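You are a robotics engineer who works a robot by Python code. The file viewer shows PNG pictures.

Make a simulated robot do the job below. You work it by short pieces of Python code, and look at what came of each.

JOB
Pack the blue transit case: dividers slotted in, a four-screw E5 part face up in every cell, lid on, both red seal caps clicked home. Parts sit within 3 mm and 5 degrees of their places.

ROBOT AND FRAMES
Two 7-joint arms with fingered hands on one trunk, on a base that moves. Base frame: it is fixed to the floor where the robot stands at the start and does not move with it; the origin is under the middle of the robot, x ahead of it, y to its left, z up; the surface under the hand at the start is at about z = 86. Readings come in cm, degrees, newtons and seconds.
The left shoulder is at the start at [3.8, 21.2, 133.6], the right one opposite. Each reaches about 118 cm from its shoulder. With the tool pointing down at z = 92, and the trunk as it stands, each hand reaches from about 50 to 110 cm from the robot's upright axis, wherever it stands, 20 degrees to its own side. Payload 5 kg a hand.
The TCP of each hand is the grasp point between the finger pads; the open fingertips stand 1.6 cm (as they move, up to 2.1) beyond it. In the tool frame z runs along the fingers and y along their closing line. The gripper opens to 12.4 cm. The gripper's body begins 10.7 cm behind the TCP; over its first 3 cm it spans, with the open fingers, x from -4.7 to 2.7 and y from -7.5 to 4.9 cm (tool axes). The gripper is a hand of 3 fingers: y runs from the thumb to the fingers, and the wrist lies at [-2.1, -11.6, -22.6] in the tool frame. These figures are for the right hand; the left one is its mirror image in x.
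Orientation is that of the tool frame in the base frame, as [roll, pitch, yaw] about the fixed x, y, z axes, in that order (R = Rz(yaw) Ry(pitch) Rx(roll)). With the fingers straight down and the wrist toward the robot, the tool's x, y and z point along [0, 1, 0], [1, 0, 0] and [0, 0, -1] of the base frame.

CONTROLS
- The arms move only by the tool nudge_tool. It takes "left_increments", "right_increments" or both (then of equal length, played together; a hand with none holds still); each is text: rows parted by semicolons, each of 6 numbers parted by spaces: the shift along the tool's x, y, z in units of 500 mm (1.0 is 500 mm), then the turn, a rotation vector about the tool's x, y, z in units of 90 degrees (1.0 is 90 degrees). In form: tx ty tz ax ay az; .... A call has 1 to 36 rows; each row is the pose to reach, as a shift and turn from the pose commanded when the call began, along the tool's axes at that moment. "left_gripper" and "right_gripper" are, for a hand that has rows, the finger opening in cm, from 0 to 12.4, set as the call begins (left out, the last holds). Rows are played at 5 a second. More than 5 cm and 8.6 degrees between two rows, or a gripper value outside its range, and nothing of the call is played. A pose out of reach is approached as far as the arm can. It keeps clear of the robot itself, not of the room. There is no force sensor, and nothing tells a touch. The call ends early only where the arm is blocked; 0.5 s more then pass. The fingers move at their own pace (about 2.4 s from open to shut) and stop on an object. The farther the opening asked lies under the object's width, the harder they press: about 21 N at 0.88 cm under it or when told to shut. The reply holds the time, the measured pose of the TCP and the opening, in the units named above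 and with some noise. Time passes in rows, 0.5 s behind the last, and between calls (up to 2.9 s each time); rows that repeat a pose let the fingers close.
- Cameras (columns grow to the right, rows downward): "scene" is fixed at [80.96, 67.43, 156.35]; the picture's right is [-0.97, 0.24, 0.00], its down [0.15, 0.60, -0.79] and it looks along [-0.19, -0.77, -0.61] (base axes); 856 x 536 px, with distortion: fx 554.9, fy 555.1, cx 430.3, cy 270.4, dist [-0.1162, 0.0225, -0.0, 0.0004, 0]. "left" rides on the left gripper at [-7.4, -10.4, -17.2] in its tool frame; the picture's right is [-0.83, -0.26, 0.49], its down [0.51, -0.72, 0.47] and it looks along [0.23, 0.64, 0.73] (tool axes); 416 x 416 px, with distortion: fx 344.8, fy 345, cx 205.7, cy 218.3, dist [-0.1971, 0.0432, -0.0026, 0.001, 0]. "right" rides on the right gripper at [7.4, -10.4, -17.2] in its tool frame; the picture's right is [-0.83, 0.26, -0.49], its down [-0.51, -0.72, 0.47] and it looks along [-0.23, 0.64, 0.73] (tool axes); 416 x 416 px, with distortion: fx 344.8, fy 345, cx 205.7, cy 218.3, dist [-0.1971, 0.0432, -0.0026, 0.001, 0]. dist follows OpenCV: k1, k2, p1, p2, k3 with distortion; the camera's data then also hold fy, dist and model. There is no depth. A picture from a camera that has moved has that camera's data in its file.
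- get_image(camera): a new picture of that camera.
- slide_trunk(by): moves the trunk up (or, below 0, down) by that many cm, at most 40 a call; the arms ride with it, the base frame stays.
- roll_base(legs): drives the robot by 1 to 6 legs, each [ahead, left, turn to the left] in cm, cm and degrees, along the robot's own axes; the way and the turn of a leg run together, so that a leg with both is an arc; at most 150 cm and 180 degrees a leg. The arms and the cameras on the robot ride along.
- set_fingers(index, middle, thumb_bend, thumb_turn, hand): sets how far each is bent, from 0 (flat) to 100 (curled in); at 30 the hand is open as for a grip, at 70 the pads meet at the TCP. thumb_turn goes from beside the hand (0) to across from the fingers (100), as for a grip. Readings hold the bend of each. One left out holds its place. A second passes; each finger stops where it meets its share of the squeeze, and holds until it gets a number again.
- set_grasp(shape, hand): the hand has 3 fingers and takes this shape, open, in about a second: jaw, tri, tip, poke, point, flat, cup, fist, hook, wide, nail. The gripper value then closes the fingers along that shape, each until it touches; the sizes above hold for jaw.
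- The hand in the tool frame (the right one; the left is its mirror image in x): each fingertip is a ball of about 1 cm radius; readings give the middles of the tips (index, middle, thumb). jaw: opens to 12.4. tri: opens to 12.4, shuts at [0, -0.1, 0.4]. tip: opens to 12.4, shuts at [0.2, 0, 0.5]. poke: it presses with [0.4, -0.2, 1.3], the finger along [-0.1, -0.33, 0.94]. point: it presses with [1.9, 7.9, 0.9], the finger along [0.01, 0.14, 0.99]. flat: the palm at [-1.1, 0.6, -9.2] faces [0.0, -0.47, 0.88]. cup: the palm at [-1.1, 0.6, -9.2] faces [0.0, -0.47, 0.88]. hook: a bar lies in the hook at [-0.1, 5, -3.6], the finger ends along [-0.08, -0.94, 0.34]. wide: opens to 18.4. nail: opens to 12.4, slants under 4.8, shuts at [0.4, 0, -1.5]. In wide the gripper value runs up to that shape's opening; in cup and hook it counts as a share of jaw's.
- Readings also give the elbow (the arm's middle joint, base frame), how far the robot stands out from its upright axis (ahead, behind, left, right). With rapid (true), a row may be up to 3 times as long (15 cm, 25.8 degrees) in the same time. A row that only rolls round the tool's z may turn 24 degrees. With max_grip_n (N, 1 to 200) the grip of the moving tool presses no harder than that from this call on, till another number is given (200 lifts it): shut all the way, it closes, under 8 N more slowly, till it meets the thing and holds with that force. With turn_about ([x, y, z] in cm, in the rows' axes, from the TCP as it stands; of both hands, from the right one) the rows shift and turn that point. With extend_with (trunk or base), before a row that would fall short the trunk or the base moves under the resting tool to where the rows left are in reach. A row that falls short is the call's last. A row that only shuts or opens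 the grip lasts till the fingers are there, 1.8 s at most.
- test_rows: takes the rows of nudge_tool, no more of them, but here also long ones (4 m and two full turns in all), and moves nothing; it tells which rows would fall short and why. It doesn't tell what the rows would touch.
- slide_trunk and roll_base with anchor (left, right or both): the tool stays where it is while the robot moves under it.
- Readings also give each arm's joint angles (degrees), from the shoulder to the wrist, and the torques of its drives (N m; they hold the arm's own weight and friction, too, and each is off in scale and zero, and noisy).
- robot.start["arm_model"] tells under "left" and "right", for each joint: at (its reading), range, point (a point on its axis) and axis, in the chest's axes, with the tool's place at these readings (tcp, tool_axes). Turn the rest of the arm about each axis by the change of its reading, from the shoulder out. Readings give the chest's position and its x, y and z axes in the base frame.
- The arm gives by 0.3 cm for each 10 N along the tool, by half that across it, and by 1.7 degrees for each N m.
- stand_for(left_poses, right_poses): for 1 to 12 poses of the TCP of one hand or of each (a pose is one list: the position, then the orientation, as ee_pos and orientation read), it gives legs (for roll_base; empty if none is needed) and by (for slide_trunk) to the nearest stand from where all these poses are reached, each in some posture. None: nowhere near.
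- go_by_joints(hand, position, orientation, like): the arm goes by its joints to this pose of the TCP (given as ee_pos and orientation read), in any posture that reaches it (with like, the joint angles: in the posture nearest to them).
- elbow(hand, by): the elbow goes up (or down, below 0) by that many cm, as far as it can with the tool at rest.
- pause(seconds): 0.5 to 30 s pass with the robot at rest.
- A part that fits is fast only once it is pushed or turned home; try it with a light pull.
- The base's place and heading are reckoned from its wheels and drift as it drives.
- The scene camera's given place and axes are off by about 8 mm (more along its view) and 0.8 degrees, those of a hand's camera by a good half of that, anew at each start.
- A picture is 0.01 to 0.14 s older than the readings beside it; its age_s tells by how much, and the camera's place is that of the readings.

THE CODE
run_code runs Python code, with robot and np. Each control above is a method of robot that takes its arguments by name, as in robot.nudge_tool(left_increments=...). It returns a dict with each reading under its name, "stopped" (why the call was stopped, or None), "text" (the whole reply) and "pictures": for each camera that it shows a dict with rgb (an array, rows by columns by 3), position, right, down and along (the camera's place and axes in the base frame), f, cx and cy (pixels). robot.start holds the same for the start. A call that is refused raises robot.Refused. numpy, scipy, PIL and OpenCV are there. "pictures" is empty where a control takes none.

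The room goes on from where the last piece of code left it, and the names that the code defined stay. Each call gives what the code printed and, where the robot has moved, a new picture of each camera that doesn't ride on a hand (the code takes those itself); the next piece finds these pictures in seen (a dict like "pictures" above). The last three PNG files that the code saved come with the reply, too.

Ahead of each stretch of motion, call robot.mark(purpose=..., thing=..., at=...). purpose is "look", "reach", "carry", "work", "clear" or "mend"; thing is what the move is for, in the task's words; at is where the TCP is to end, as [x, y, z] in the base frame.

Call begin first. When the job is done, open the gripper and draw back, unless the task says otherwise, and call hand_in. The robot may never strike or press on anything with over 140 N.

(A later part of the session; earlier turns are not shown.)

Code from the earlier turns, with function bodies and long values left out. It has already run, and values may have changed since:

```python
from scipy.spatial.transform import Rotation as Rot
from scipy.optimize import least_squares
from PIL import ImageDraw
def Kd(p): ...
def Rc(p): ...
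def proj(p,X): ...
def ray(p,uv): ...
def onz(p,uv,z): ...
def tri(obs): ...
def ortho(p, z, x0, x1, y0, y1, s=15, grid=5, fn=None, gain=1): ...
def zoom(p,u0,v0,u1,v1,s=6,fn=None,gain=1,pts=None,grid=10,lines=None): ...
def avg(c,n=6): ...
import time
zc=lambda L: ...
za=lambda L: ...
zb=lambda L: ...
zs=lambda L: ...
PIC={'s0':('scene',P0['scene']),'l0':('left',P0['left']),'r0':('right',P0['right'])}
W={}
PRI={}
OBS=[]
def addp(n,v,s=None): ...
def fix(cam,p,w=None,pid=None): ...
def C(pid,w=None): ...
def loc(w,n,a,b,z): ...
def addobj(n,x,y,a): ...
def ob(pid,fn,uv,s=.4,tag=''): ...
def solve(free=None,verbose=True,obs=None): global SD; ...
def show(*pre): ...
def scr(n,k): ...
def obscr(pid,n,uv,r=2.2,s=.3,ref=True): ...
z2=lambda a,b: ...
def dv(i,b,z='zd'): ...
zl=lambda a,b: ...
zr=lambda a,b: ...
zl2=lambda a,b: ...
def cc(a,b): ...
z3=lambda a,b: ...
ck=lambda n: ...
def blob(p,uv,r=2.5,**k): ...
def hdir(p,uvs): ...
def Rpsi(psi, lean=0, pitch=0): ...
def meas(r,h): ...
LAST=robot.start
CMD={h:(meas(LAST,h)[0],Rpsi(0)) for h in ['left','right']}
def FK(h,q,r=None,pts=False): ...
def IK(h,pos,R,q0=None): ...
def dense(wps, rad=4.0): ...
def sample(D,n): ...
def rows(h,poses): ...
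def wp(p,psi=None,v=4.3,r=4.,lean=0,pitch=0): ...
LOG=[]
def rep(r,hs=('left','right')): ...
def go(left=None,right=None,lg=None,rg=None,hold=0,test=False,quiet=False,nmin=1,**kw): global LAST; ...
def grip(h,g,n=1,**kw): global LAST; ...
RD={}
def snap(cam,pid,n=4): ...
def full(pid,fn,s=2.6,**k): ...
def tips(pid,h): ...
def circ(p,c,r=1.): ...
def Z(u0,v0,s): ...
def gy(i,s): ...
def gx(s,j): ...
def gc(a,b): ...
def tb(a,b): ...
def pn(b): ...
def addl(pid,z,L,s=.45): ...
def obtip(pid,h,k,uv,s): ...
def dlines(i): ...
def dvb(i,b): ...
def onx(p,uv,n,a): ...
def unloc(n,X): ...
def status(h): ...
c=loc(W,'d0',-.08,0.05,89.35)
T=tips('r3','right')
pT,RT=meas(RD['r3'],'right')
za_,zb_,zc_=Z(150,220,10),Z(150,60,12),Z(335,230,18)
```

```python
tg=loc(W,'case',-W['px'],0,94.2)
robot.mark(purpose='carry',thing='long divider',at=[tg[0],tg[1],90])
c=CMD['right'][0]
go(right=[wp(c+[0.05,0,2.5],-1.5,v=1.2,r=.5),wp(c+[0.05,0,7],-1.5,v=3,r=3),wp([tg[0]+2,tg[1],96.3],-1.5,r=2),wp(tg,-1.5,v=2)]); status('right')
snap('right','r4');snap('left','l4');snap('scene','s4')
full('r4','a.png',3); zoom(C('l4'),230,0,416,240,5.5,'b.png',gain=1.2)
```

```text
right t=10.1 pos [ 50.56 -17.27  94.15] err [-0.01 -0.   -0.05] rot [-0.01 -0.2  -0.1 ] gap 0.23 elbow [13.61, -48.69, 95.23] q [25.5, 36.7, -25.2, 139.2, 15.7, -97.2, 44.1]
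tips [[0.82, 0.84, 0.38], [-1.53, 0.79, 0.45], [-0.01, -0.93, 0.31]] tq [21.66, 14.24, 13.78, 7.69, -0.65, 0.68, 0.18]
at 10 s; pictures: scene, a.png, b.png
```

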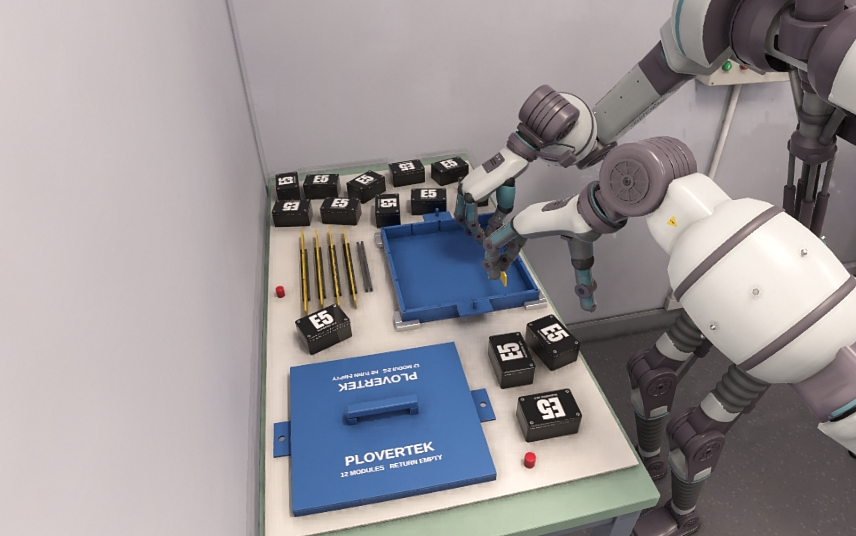

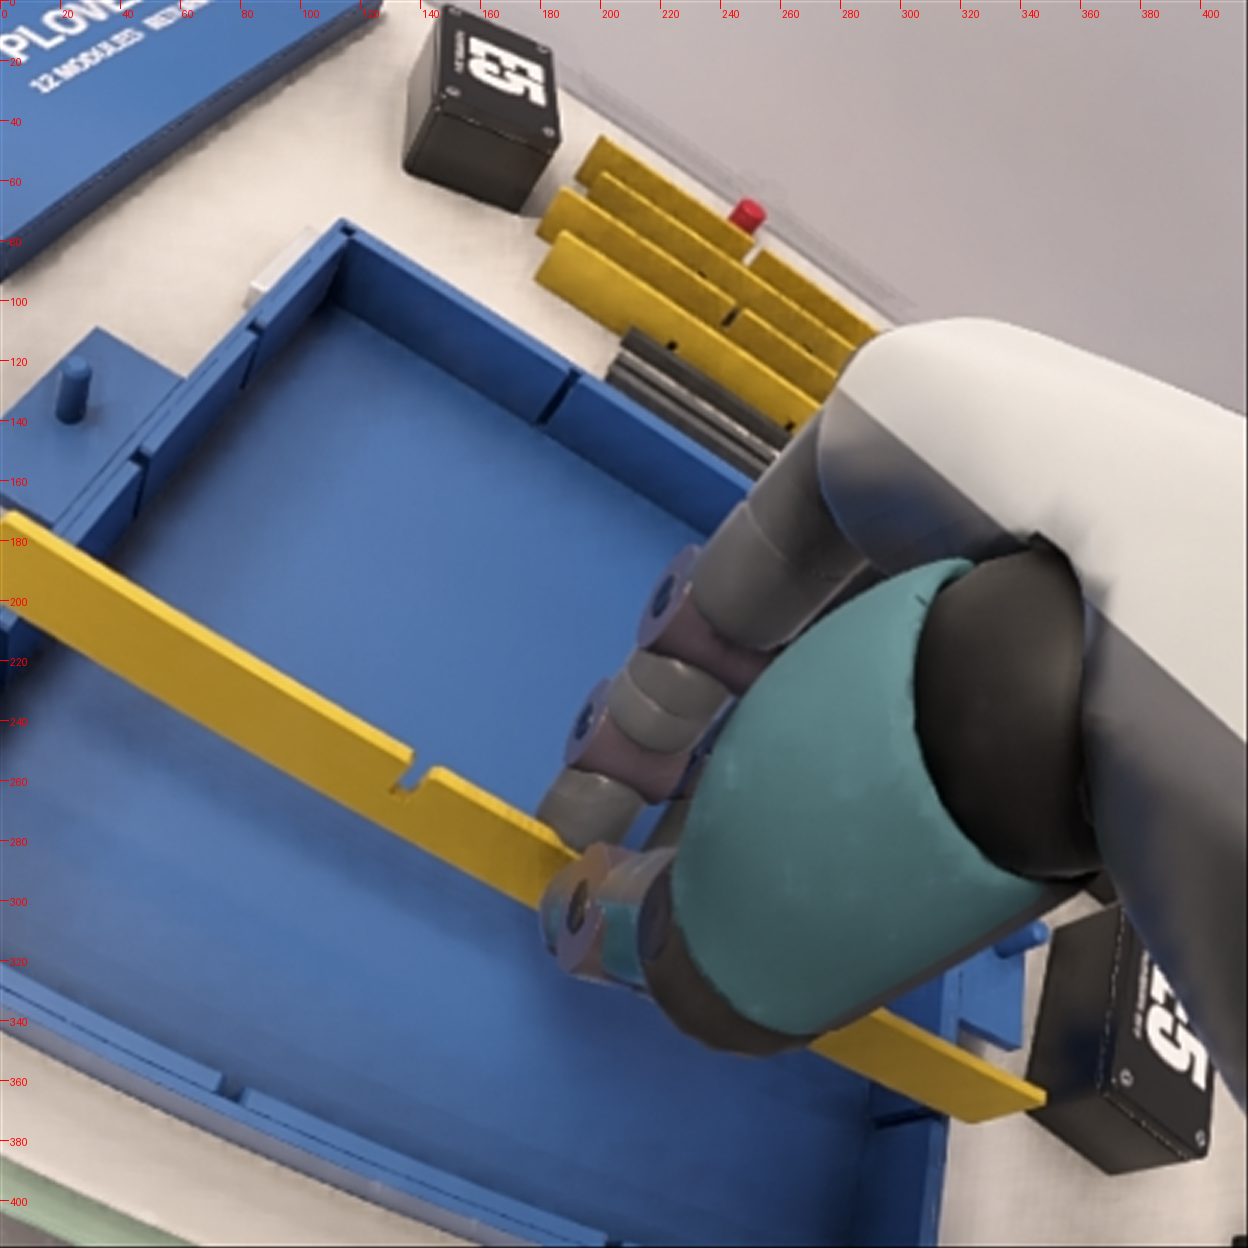

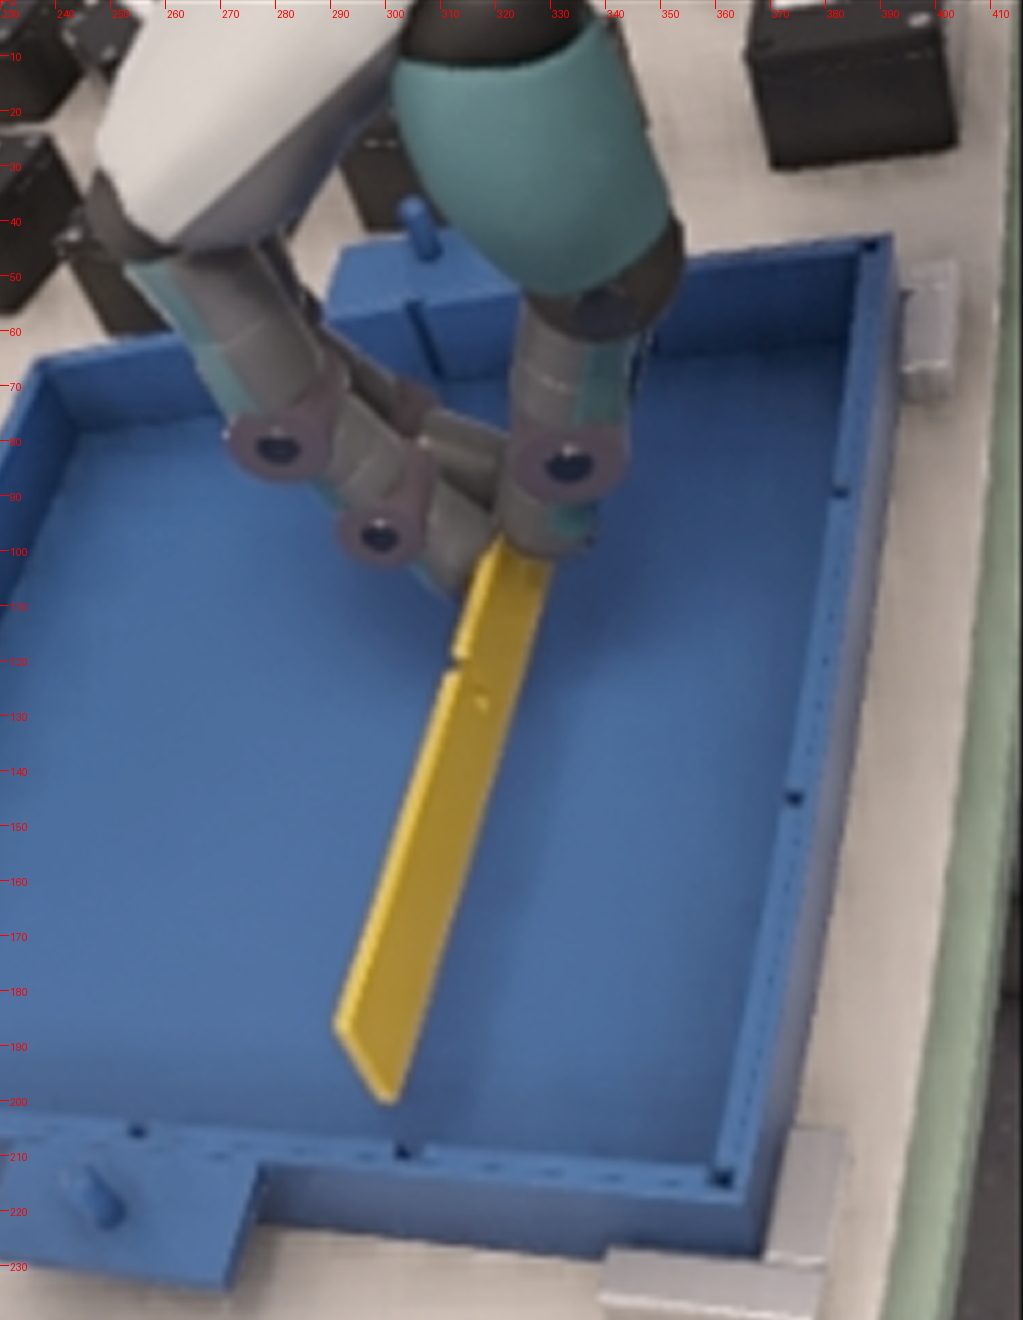

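```python
from scipy.ndimage import map_coordinates, gaussian_filter1d
def locv(w,n,A):
    A=np.atleast_2d(np.array(A,float)); th=np.radians(w[n+'_a']); c,s=np.cos(th),np.sin(th)
    return np.c_[w[n+'_x']+A[:,0]*c-A[:,1]*s,w[n+'_y']+A[:,0]*s+A[:,1]*c,A[:,2]]
EOBS=[]   # (pid, fn(w)->(2,3) ends, t, uv, normal, sigma, tag)
def chan(p,kind):
    a=p['rgb'].astype(float)
    if kind=='rgb': return a
    if kind=='yel': return ((a[...,0]+a[...,1])/2-a[...,2])[...,None]
    if kind=='lum': return a.mean(2)[...,None]
def samp(im,Q): return np.stack([map_coordinates(im[...,k],[Q[...,1],Q[...,0]],order=1,mode='nearest') for k in range(im.shape[2])],-1)
isblue=lambda c:(c[...,2]>c[...,0]*1.35+3)&(c[...,2]>c[...,1]*1.15)
isyel=lambda c:(c[...,0]>c[...,2]*1.7+8)&(c[...,1]>c[...,2]*1.35)
def edge(pid,fn,rng=2.5,step=4,kind='rgb',check=None,ming=6,trim=2,inside=None,sig=.5,tag='',off=2.,mask=None):
    p=C(pid); E=fn(W); H,Wd=p['rgb'].shape[:2]
    tt=np.linspace(0,1,400); q=proj(p,E[0]+tt[:,None]*(E[1]-E[0])); ok=(q[:,0]>3)&(q[:,0]<Wd-4)&(q[:,1]>3)&(q[:,1]<H-4)
    if ok.sum()<5: return None
    tt,q=tt[ok],q[ok]; s=np.r_[0,np.cumsum(np.linalg.norm(np.diff(q,axis=0),axis=1))]
    if s[-1]<2*trim+.5: trim=s[-1]*.4
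    t=np.interp(np.linspace(trim,s[-1]-trim,max(2,int((s[-1]-2*trim)/step)+1)),s,tt)
    X=E[0]+t[:,None]*(E[1]-E[0]); q=proj(p,X); d=proj(p,X+(E[1]-E[0])*1e-3)-q; d/=np.linalg.norm(d,axis=1)[:,None]; n=np.c_[-d[:,1],d[:,0]]
    if inside is not None: n*=-np.sign(((proj(p,X+np.array(inside)*.05)-q)*n).sum(1))[:,None]   # n points outward
    o=np.arange(-rng-1.5,rng+1.51,.1); im=chan(p,kind)
    pr=sum(samp(im,q[:,None]+o[None,:,None]*n[:,None]+k*d[:,None]) for k in (-1,0,1))/3
    g=gaussian_filter1d(pr,5,axis=1,order=1,mode='nearest')*10
    g=np.linalg.norm(g,axis=2) if kind=='rgb' or inside is None else -g[...,0]
    g2=np.where(np.abs(o)[None]<=rng,g,-1); k=g2.argmax(1); gm=g2.max(1)
    good=(gm>ming)&(np.abs(o[k])<rng-.15); uv=q+o[k][:,None]*n
    if check is not None:
        a=p['rgb'].astype(float); good&=check(samp(a,uv-off*n),samp(a,uv+off*n))
    if mask is not None: good&=mask(uv)
    if good.sum()==0: return None
    return (pid,fn,t[good],uv[good],n[good],sig,tag)
def solve(free=None,verbose=True,obs=None,eobs=None,extra=None):
    obs=OBS if obs is None else obs; eobs=EOBS if eobs is None else eobs
    names=list(W) if free is None else free; by={}
    for o in obs: by.setdefault(o[0],[[],[]])[0].append(o)
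    for o in eobs: by.setdefault(o[0],[[],[]])[1].append(o)
    pre={pid:(np.array([o[2] for o in L]),np.array([o[3] for o in L]))+((np.concatenate([e[3] for e in E]),np.concatenate([e[4] for e in E]),np.concatenate([np.full(len(e[2]),e[5]*max(1,np.sqrt(len(e[2])/6))) for e in E])) if E else ()) for pid,(L,E) in by.items()}
    def res(x,raw=False):
        w=dict(W); w.update(zip(names,x)); out=[]; rr=[]
        for pid,(L,E) in by.items():
            p=C(pid,w); A=pre[pid]
            if L:
                e=proj(p,np.array([o[1](w) for o in L]))-A[0]; out.append((e/A[1][:,None]).ravel())
                if raw: rr+=[(pid,o[4],k) for o,k in zip(L,e)]
            if E:
                X=[]
                for e in E: S=e[1](w); X.append(S[0]+e[2][:,None]*(S[1]-S[0]))
                r=((proj(p,np.concatenate(X))-A[2])*A[3]).sum(1); out.append(r/A[4])
                if raw:
                    i=0
                    for e in E: k=r[i:i+len(e[2])]; i+=len(k); rr.append((pid,e[6]+f'[{len(k)}]',np.array([np.median(k),k.std()])))
        if raw: return rr
        out.append(np.array([(w[n]-PRI[n][0])/PRI[n][1] for n in names if n in PRI]))
        if extra: out.append(extra(w))
        return np.concatenate(out)
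    s=least_squares(res,[W[n] for n in names],loss='soft_l1',f_scale=1.5,max_nfev=25)
    W.update(zip(names,map(float,s.x))); rr=res(s.x,True)
    SD.update(zip(names,np.sqrt(np.diag(np.linalg.pinv(s.jac.T@s.jac)))))
    if verbose:
        print('; '.join(f"{pid} {np.sqrt(np.mean([k@k/2 for a,b,k in rr if a==pid])):.2f}" for pid in by))
        print('worst',[(a,b,k.round(1).tolist()) for a,b,k in sorted(rr,key=lambda t:-t[2]@t[2])[:7]])
    return rr
def drawobs(pid,E,u0,v0,u1,v1,s,fn,**k):
    im=zoom(C(pid),u0,v0,u1,v1,s,**k); d=ImageDraw.Draw(im)
    for e in E:
        if e[0]==pid:
            for a,b in e[3]: a,b=(a-u0)*s,(b-v0)*s; d.ellipse([a-1.5,b-1.5,a+1.5,b+1.5],fill=(255,0,0))
    im.save(fn)
zoom(C('r4'),0,60,210,240,6.5,'a.png',gain=1.3)
zoom(C('r4'),260,295,416,416,8,'b.png',gain=1.3)
zoom(C('r4'),0,310,230,416,6,'c.png',gain=1.3)
```

```text
at 10 s; pictures: a.png, b.png, c.png
```

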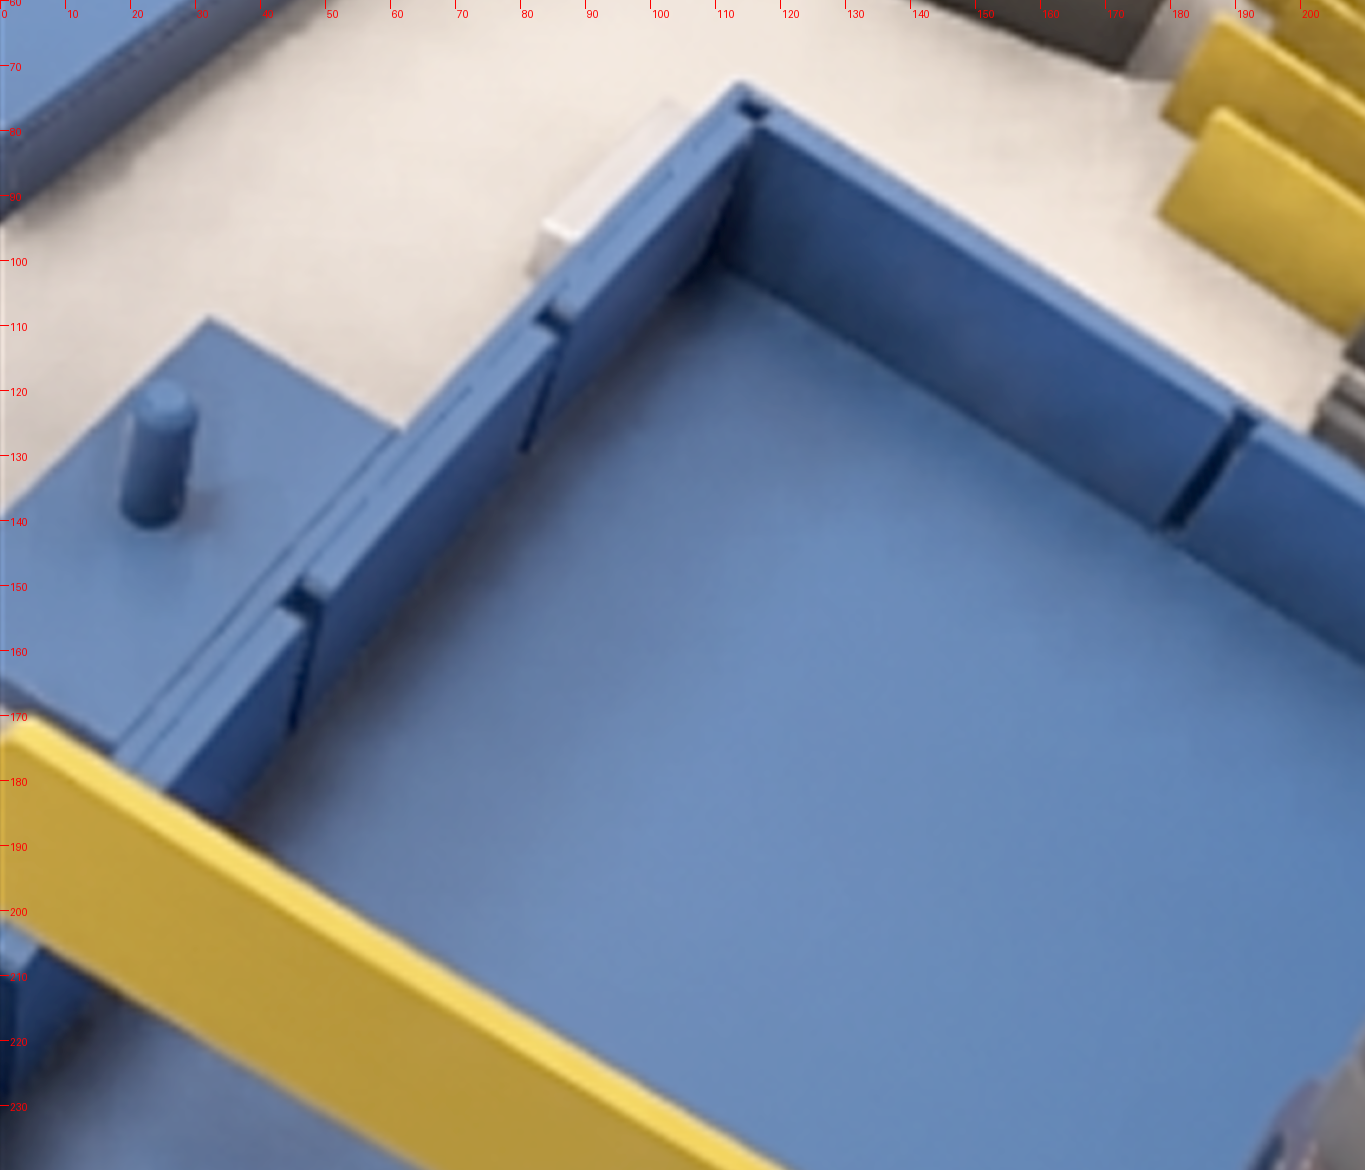

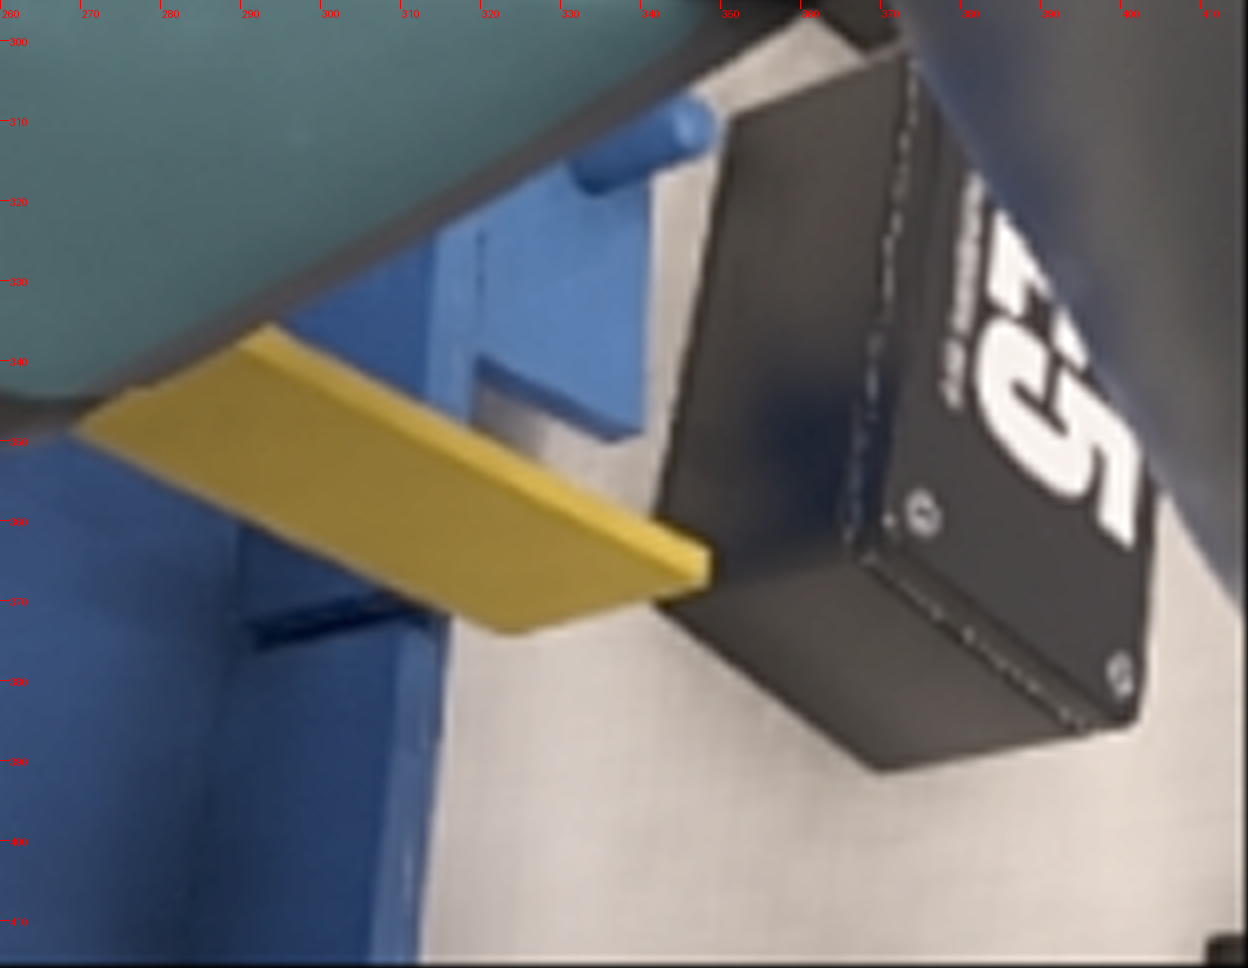

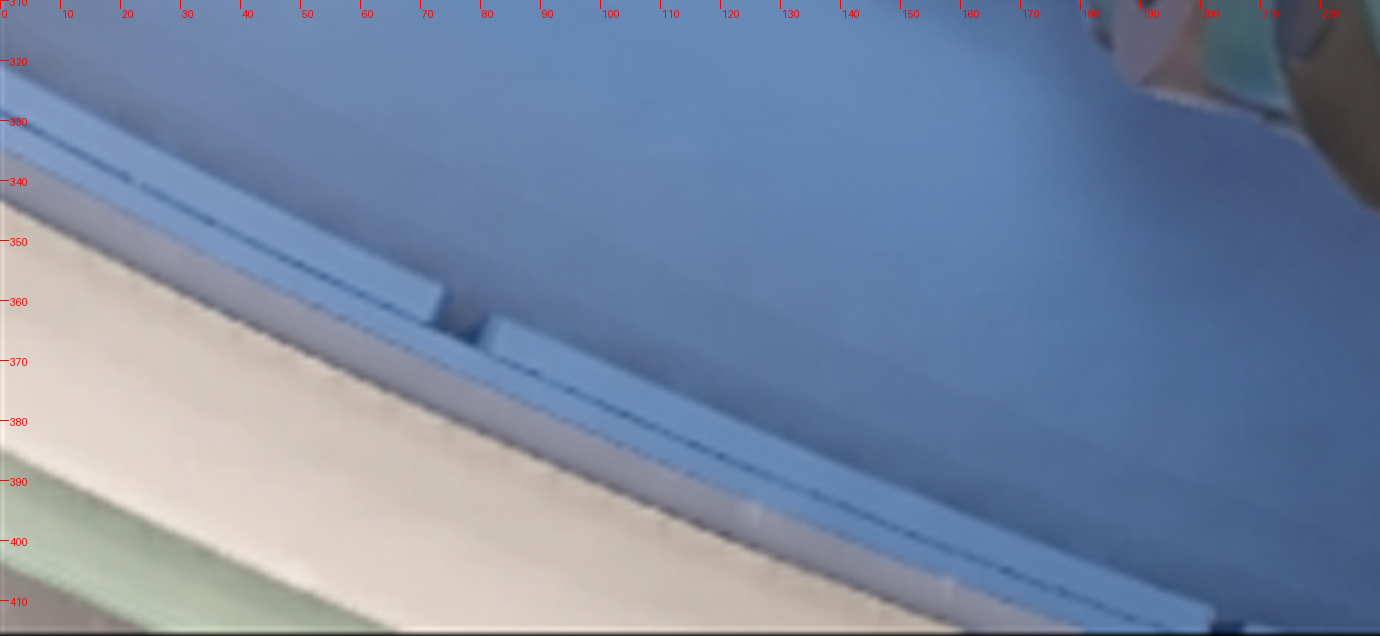

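```python
addp('wt',.7,.1); addp('gw',.25,.1)
def cs(f): return lambda w: locv(w,'case',f(w))
def case_edges(pid,rng=2.2,mask=None,grooves=True):
    p=C(pid); cp=unloc('case',p['position']); E=[]
    both=lambda i,o:isblue(i)&isblue(o); outer=lambda i,o:isblue(i)&~isyel(o)&(~isblue(o))&(o.mean(-1)>i.mean(-1)+15)
    def add(f,chk,ins=None,tag='',**k):
        e=edge(pid,cs(f),rng,kind='lum',check=chk,inside=ins,tag=tag,mask=mask,**k)
        if e: E.append(e)
    for s in (1,-1):
        # x walls (a=+-hx)
        if cp[0]*s<W['hx']: add(lambda w,s=s:[[s*w['hx'],-w['hy'],w['zc']],[s*w['hx'],w['hy'],w['zc']]],outer,[-s,0,0],f'ox{s}',ming=-1e9) if False else None
        if cp[0]*s<W['hx']-1:
            e=edge(pid,cs(lambda w,s=s:[[s*w['hx'],-w['hy'],w['zc']],[s*w['hx'],w['hy'],w['zc']]]),rng,kind='rgb',check=outer,inside=[-s,0,0],tag=f'ox{s}',mask=mask,off=1.8)
            if e:E.append(e)
        for t in (1,-1):
            if cp[1]*s<W['hy']-1:
                e=edge(pid,cs(lambda w,s=s,t=t:[[t*(w['tabw']+1),s*w['hy'],w['zc']],[t*w['hx'],s*w['hy'],w['zc']]]),rng,kind='rgb',check=outer,inside=[0,-s,0],tag=f'oy{s}{t}',mask=mask,off=1.8)
                if e:E.append(e)
        # inner top edges: top face brighter than what lies inward
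        for j in (-1,0,1): add(lambda w,s=s,j=j:[[s*(w['hx']-w['wt']),j*w['py']-3.9,w['zc']],[s*(w['hx']-w['wt']),j*w['py']+3.9,w['zc']]],both,[s,0,0],f'ix{s}{j}',ming=4,off=1.3)
        for i in (-1.5,-.5,.5,1.5): add(lambda w,s=s,i=i:[[i*w['px']-2.5,s*(w['hy']-w['wt']),w['zc']],[i*w['px']+2.5,s*(w['hy']-w['wt']),w['zc']]],both,[0,s,0],f'iy{s}{i}',ming=4,off=1.3)
        # tab's outer edge
        if cp[1]*s<W['hy']:
            e=edge(pid,cs(lambda w,s=s:[[-w['tabw'],s*w['tab'],w['zc']],[w['tabw'],s*w['tab'],w['zc']]]),rng,kind='rgb',check=outer,inside=[0,-s,0],tag=f'tab{s}',mask=mask)
            if e:E.append(e)
        if grooves:
          for t in (1,-1):
            for i in (-1,0,1):
                v=cp-np.array([i*W['px'],s*13,90]); 
                if -s*v[1]>.45*np.linalg.norm(v): add(lambda w,s=s,i=i,t=t:[[i*w['px']+t*w['gw'],s*(w['hy']-w['wt']),w['zc']-.3],[i*w['px']+t*w['gw'],s*(w['hy']-w['wt']),w['zc']-2.2]],both,[t,0,0],f'gy{s}{i}{t}',ming=4,step=3,trim=1,sig=.6)
            for j in (-.5,.5):
                v=cp-np.array([s*12,j*W['py'],90])
                if -s*v[0]>.45*np.linalg.norm(v): add(lambda w,s=s,j=j,t=t:[[s*(w['hx']-w['wt']),j*w['py']+t*w['gw'],w['zc']-.3],[s*(w['hx']-w['wt']),j*w['py']+t*w['gw'],w['zc']-2.2]],both,[0,t,0],f'gx{s}{j}{t}',ming=4,step=3,trim=1,sig=.6)
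    return E
z=Z(0,60,6.5)
addl('r4',z,[(cc(1,1),(742,80)),(gc(1,1),(754,110)),(gy(1,1),(554,321)),(gy(0,1),(303,598)),(gx(1,1),(1243,421)),(tb(1,1),(210,316)),(pn(1),(165,402))],.5)
addl('r4',Z(0,310,6),[(gx(-1,1),(462,317))],.5)
addl('r4',Z(260,295,8),[(tb(-1,-1),(642,430)),(pn(-1),(686,124))],.6)
for q in [(923,512),(1121,675)]: obscr('r4','A',Z(260,295,8)(*q),ref=False,s=.4)
for q in [(452,91),(549,131),(543,48)]: obscr('r4','J',Z(0,0,3)(*q),r=2.4)
pp=lambda pid:[f'{pid}_{k}{i}' for k in 'tr' for i in range(3)]
solve(pp('r4'),obs=[o for o in OBS if o[0]=='r4'],eobs=[])
EOBS[:]=sum([case_edges(pid) for pid in ['s0','l0','r0','l1','r1','r2','r4']],[])
t=time.time(); solve(); print(time.time()-t)
show('scene','left','right'); show('z','sa','sb','Ll','Ls','p','h','case','cap','t','wt','gw'); show('r4','r2','l1')
drawobs('r4',EOBS,0,50,416,416,3.2,'a.png',grid=20); drawobs('l1',EOBS,170,25,410,250,5,'b.png')
```

```text
r4 0.45
worst [('r4', 'm(642, 430)', [0.5, 1.3]), ('r4', 'm(686, 124)', [1.2, 0.3]), ('r4', 'm(210, 316)', [-0.8, -0.6]), ('r4', 'm(462, 317)', [-0.1, -0.6]), ('r4', 'm(165, 402)', [-0.5, 0.3]), ('r4', 'm(1243, 421)', [0.5, 0.1]), ('r4', 'm(742, 80)', [-0.2, 0.3])]
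s0 0.30; l0 0.25; r0 0.22; l1 0.44; r1 0.54; s1 0.32; r2 0.29; s2 0.36; r4 0.24
worst [('r1', 'tip2', [3.6, -2.8]), ('l1', 'tip1', [-0.3, 2.6]), ('l1', 'm(630, 680)', [-0.9, -1.7]), ('l1', 'tip0', [1.4, 0.9]), ('r1', 'tip0', [1.5, 0.3]), ('s0', 'm(700, 881)', [-0.3, -1.5]), ('l1', 'm(836, 513)', [1.4, 0.1])]
15.486196994781494
scene_t0=0.53±0.17, scene_r0=-0.59±0.06, scene_t1=-0.27±0.12, scene_r1=-0.91±0.09, scene_t2=0.62±0.16, scene_r2=0.64±0.06, left_t0=0.38±0.08, left_r0=0.00±0.10, left_t1=-0.48±0.07, left_r1=0.14±0.10, left_t2=-1.06±0.09, left_r2=0.17±0.08, right_t0=0.39±0.06, right_r0=-0.22±0.07, right_t1=0.06±0.06, right_r1=0.39±0.07, right_t2=0.46±0.08, right_r2=0.48±0.07
zs=90.95±0.06, sa=3.48±0.01, sb=2.13±0.01, zt=87.07±0.09, zd=89.53±0.07, Ll=13.33±0.03, Ls=12.33±0.03, py=8.80±0.02, px=6.11±0.02, case_x=56.67±0.05, case_y=-17.46±0.05, case_a=-1.38±0.07, hx=12.73±0.02, hy=13.72±0.02, zc=90.15±0.06, cap1_x=90.99±0.10, cap1_y=-18.21±0.07, cap1_a=-0.00±30.00, zk=88.70±0.10, tw=0.49±0.01, pin=15.34±0.04, zp=91.83±0.08, tab=16.53±0.03, tabw=3.01±0.03, zf=86.80±1.00, th=0.18±0.04, wt=0.67±0.01, gw=0.19±0.01
l1_t0=0.01±0.04, l1_r0=-0.05±0.07, l1_t1=0.00±0.04, l1_r1=0.03±0.07, l1_t2=0.02±0.04, l1_r2=0.05±0.07, r2_t0=-0.00±0.03, r2_r0=-0.01±0.06, r2_t1=-0.01±0.03, r2_r1=-0.04±0.06, r2_t2=0.04±0.03, r2_r2=0.01±0.05, r4_t0=-0.01±0.03, r4_r0=0.03±0.06, r4_t1=0.03±0.03, r4_r1=0.02±0.06, r4_t2=-0.02±0.03, r4_r2=0.01±0.05
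at 10 s; pictures: a.png, b.png
```

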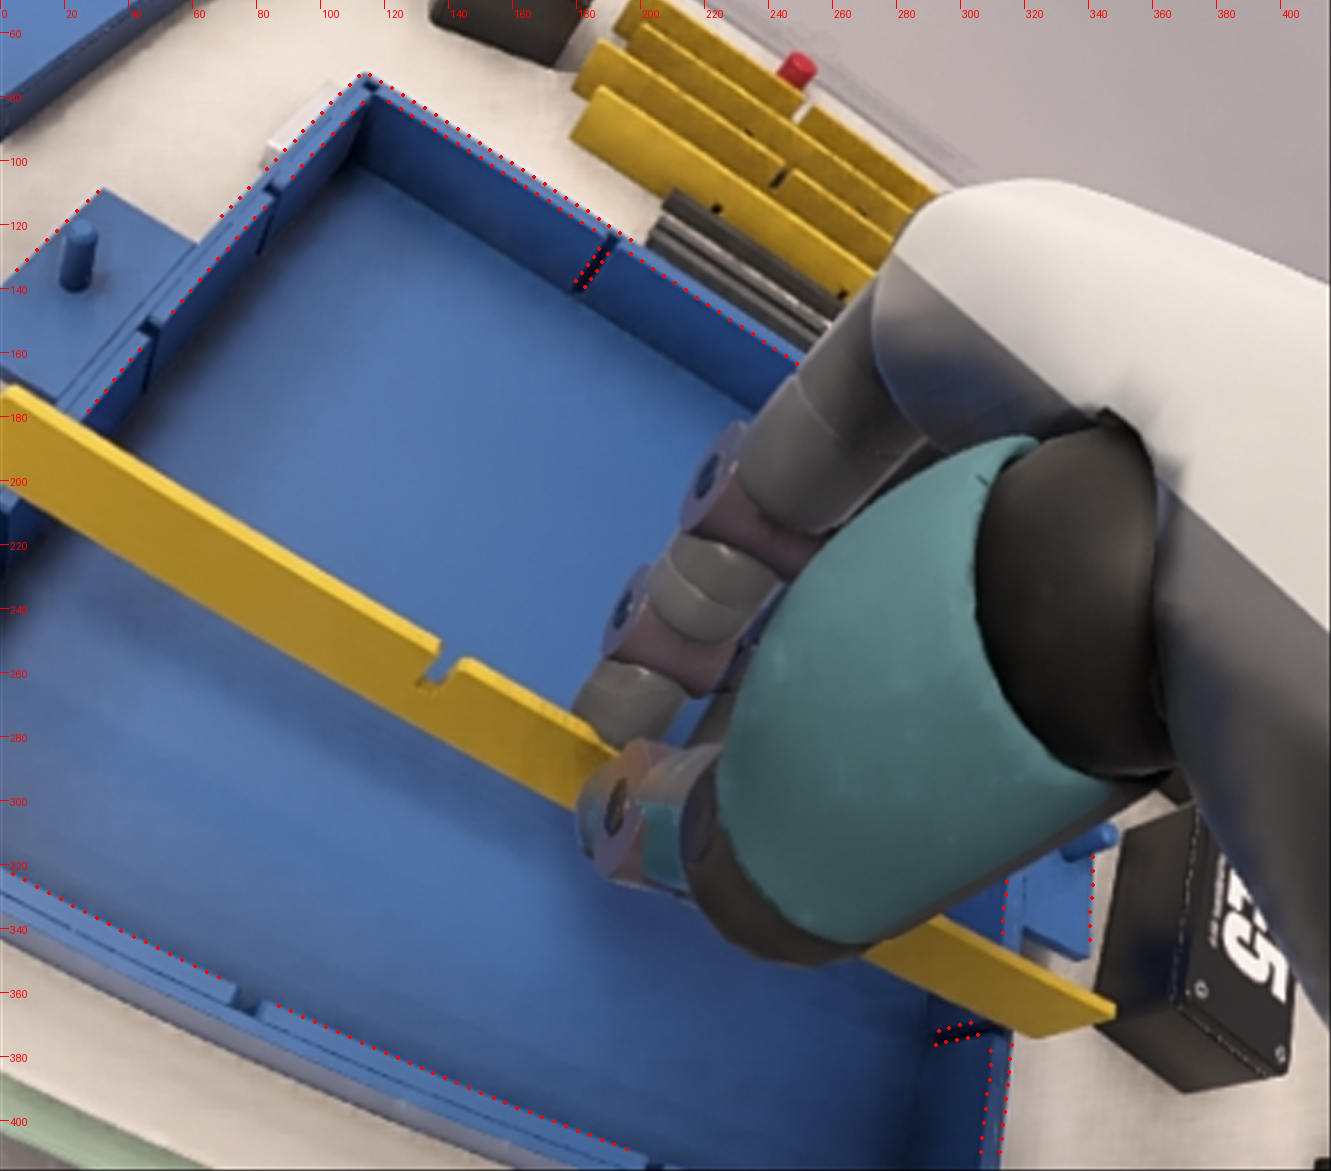

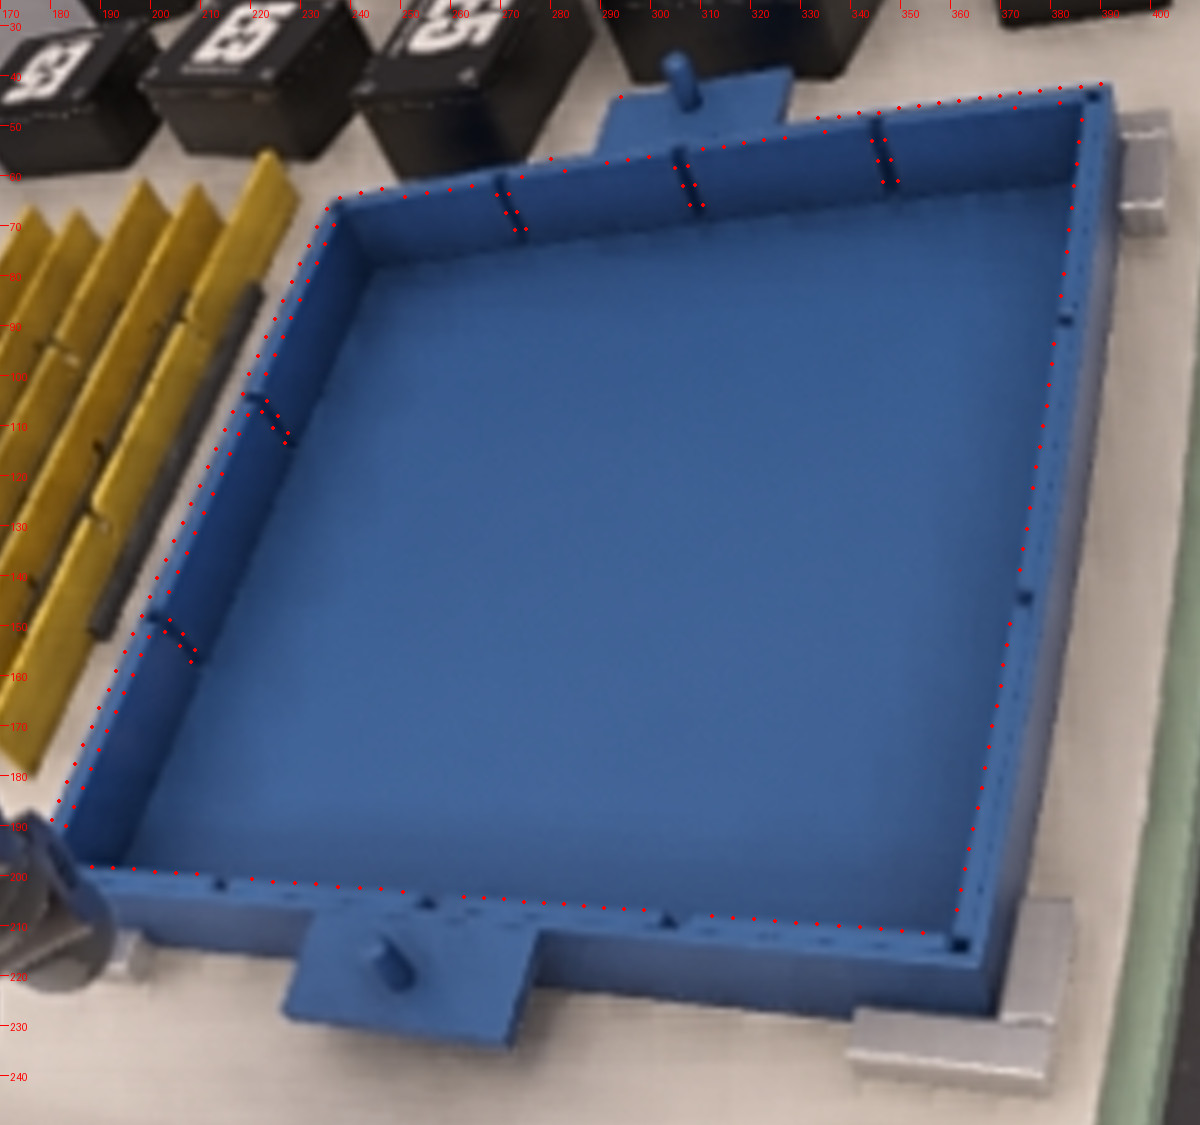

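```python
HN=['H_0','H_1','H_2','H_3','H_4','H_5']
addp('dh',2.5,.15)
HR0=np.eye(3)
def Hpose(w): return np.array([w['H_0'],w['H_1'],w['H_2']]),Rot.from_rotvec(np.radians([w['H_3'],w['H_4'],w['H_5']])).as_matrix()@HR0
def setH(p,R):
    global HR0
    HR0=np.array(R)
    for i in range(3): addp(HN[i],p[i],1.); addp(HN[3+i],0,8.)
def Hp(w,A): p,R=Hpose(w); return p+np.array(A,float)@R.T
def Rz(a): return Rot.from_euler('z',a,degrees=True).as_matrix()
def div_edges(pid,Lk,rng=2.5,mask=None):
    # frame: origin middle of bottom edge, x normal, y along, z up
    p=C(pid); hp,R=Hpose(W); c=(p['position']-hp)@R; E=[]
    lo=np.array([-.15,-W[Lk],0]); hi=np.array([.15,W[Lk],W['dh']])
    front=lambda ax,s: c[ax]>hi[ax] if s else c[ax]<lo[ax]
    for ax in range(3):
        a,b=[k for k in range(3) if k!=ax]
        for sa in (0,1):
            for sb in (0,1):
                if front(a,sa)==front(b,sb): continue
                def fn(w,ax=ax,a=a,b=b,sa=sa,sb=sb):
                    B=np.array([[-.15,-w[Lk],0],[.15,w[Lk],w['dh']]]); Q=B.copy(); Q[:,a]=B[sa,a]; Q[:,b]=B[sb,b]; return Hp(w,Q)
                ins=np.zeros(3); ins[a]=1-2*sa; ins[b]=1-2*sb
                e=edge(pid,fn,rng,step=4 if ax==1 else 2,kind='rgb',check=lambda i,o:isyel(i)&~isyel(o)&(isblue(o)|(o.mean(-1)>140)|(o.mean(-1)<70)),inside=R@ins,tag=f'H{ax}{sa}{sb}',trim=1.5 if ax else .8,sig=.45,mask=mask,off=1.6)
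                if e: E.append(e)
    return E
def Hlines(Lk): return [Hp(W,[[s*.15,-W[Lk],0],[s*.15,W[Lk],0],[s*.15,W[Lk],W['dh']],[s*.15,-W[Lk],W['dh']],[s*.15,-W[Lk],0]]) for s in (1,-1)]
def lockcam(pid,extra=[],**k):
    for it in range(2):
        E=case_edges(pid,**k); 
        if PIC[pid][0]!='scene': solve(pp(pid),verbose=False,obs=[o for o in OBS if o[0]==pid],eobs=E)
    return E
def Hrep(Lk):
    p,R=Hpose(W); A=Hp(W,[[0,W[Lk],0],[0,-W[Lk],0],[0,W[Lk],W['dh']],[0,-W[Lk],W['dh']]])
    print('ends (case frame) bottom+,bottom-,top+,top-\n',unloc('case',A).tolist(),'\nrot vs case',np.degrees(Rot.from_matrix(Rz(-W['case_a'])@R).as_rotvec()).round(2),'sd',[round(SD[n],3) for n in HN])
pT,RT=meas(RD['r4'],'right')
setH(pT+[0,0,-2.6],Rz(-1.5))
lockcam('l4')
hq=lambda a,b,c,Lk='Ll':(lambda w:Hp(w,[a,b*w[Lk],c*w['dh']]))
O=[('r4',hq(0,-1,1),np.array([348.7,365.7]),.6,''),('r4',hq(-.15,-1,0),np.array([324,374.3]),.7,''),('r4',hq(.15,1,1),np.array([3.7,169.5]),.7,''),('l4',hq(0,1,1),np.array([291.8,186.5]),.6,''),('l4',hq(0,1,0),np.array([300.3,200.3]),.6,'')]
solve(HN,obs=O,eobs=[]); Hrep('Ll')
for it in range(2):
    E=div_edges('r4','Ll')+div_edges('l4','Ll')+div_edges('s4','Ll')
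    solve(HN+['dh','Ll'],obs=O,eobs=E); Hrep('Ll'); show('dh','Ll')
drawobs('r4',E,0,150,370,400,3.6,'a.png',grid=20); drawobs('l4',E,270,85,350,220,8,'b.png');drawobs('s4',E,470,210,530,300,10,'c.png',lines=Hlines('Ll'))
```

```text
r4 0.19; l4 0.26
worst [('l4', '', [-0.3, -0.4]), ('r4', '', [-0.2, 0.3]), ('r4', '', [-0.1, 0.2]), ('l4', '', [-0.2, 0.1]), ('r4', '', [0.0, -0.2])]
ends (case frame) bottom+,bottom-,top+,top-
 [[-6.09, 13.24, 91.84], [-6.42, -13.4, 91.34], [-5.95, 13.19, 94.34], [-6.27, -13.45, 93.84]] 
rot vs case [ 1.1   3.29 -0.67] sd [np.float64(0.05), np.float64(0.031), np.float64(0.045), np.float64(0.191), np.float64(1.324), np.float64(0.14)]
r4 0.79; l4 0.16; s4 0.26
worst [('r4', '', [-2.3, -1.4]), ('r4', '', [-0.6, 0.7]), ('r4', 'H200[12]', [-0.0, 0.5]), ('s4', 'H101[1]', [-0.5, 0.0]), ('s4', 'H201[3]', [-0.4, 0.0]), ('l4', 'H111[23]', [0.3, 0.2]), ('r4', 'H111[61]', [-0.3, 0.1])]
ends (case frame) bottom+,bottom-,top+,top-
 [[-6.21, 13.36, 91.99], [-6.34, -13.64, 91.06], [-6.04, 13.27, 94.53], [-6.17, -13.73, 93.6]] 
rot vs case [ 1.99  3.9  -0.21] sd [np.float64(0.084), np.float64(0.192), np.float64(0.179), np.float64(0.78), np.float64(0.739), np.float64(0.475)]
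Ll=13.51±0.21, dh=2.54±0.04
r4 0.94; l4 0.17; s4 0.46
worst [('r4', '', [-2.8, -1.7]), ('s4', 'H110[3]', [-0.1, 1.0]), ('r4', '', [-0.6, 0.8]), ('r4', 'H200[12]', [0.0, 0.5]), ('l4', 'H111[24]', [0.3, 0.3]), ('s4', 'H101[1]', [-0.4, 0.0]), ('r4', 'H111[61]', [-0.3, 0.2])]
ends (case frame) bottom+,bottom-,top+,top-
 [[-6.22, 13.38, 92.03], [-6.43, -13.45, 91.24], [-6.05, 13.3, 94.55], [-6.26, -13.52, 93.77]] 
rot vs case [ 1.68  3.84 -0.4 ] sd [np.float64(0.084), np.float64(0.19), np.float64(0.177), np.float64(0.776), np.float64(0.739), np.float64(0.471)]
Ll=13.42±0.21, dh=2.53±0.04
at 10 s; pictures: a.png, b.png, c.png
```

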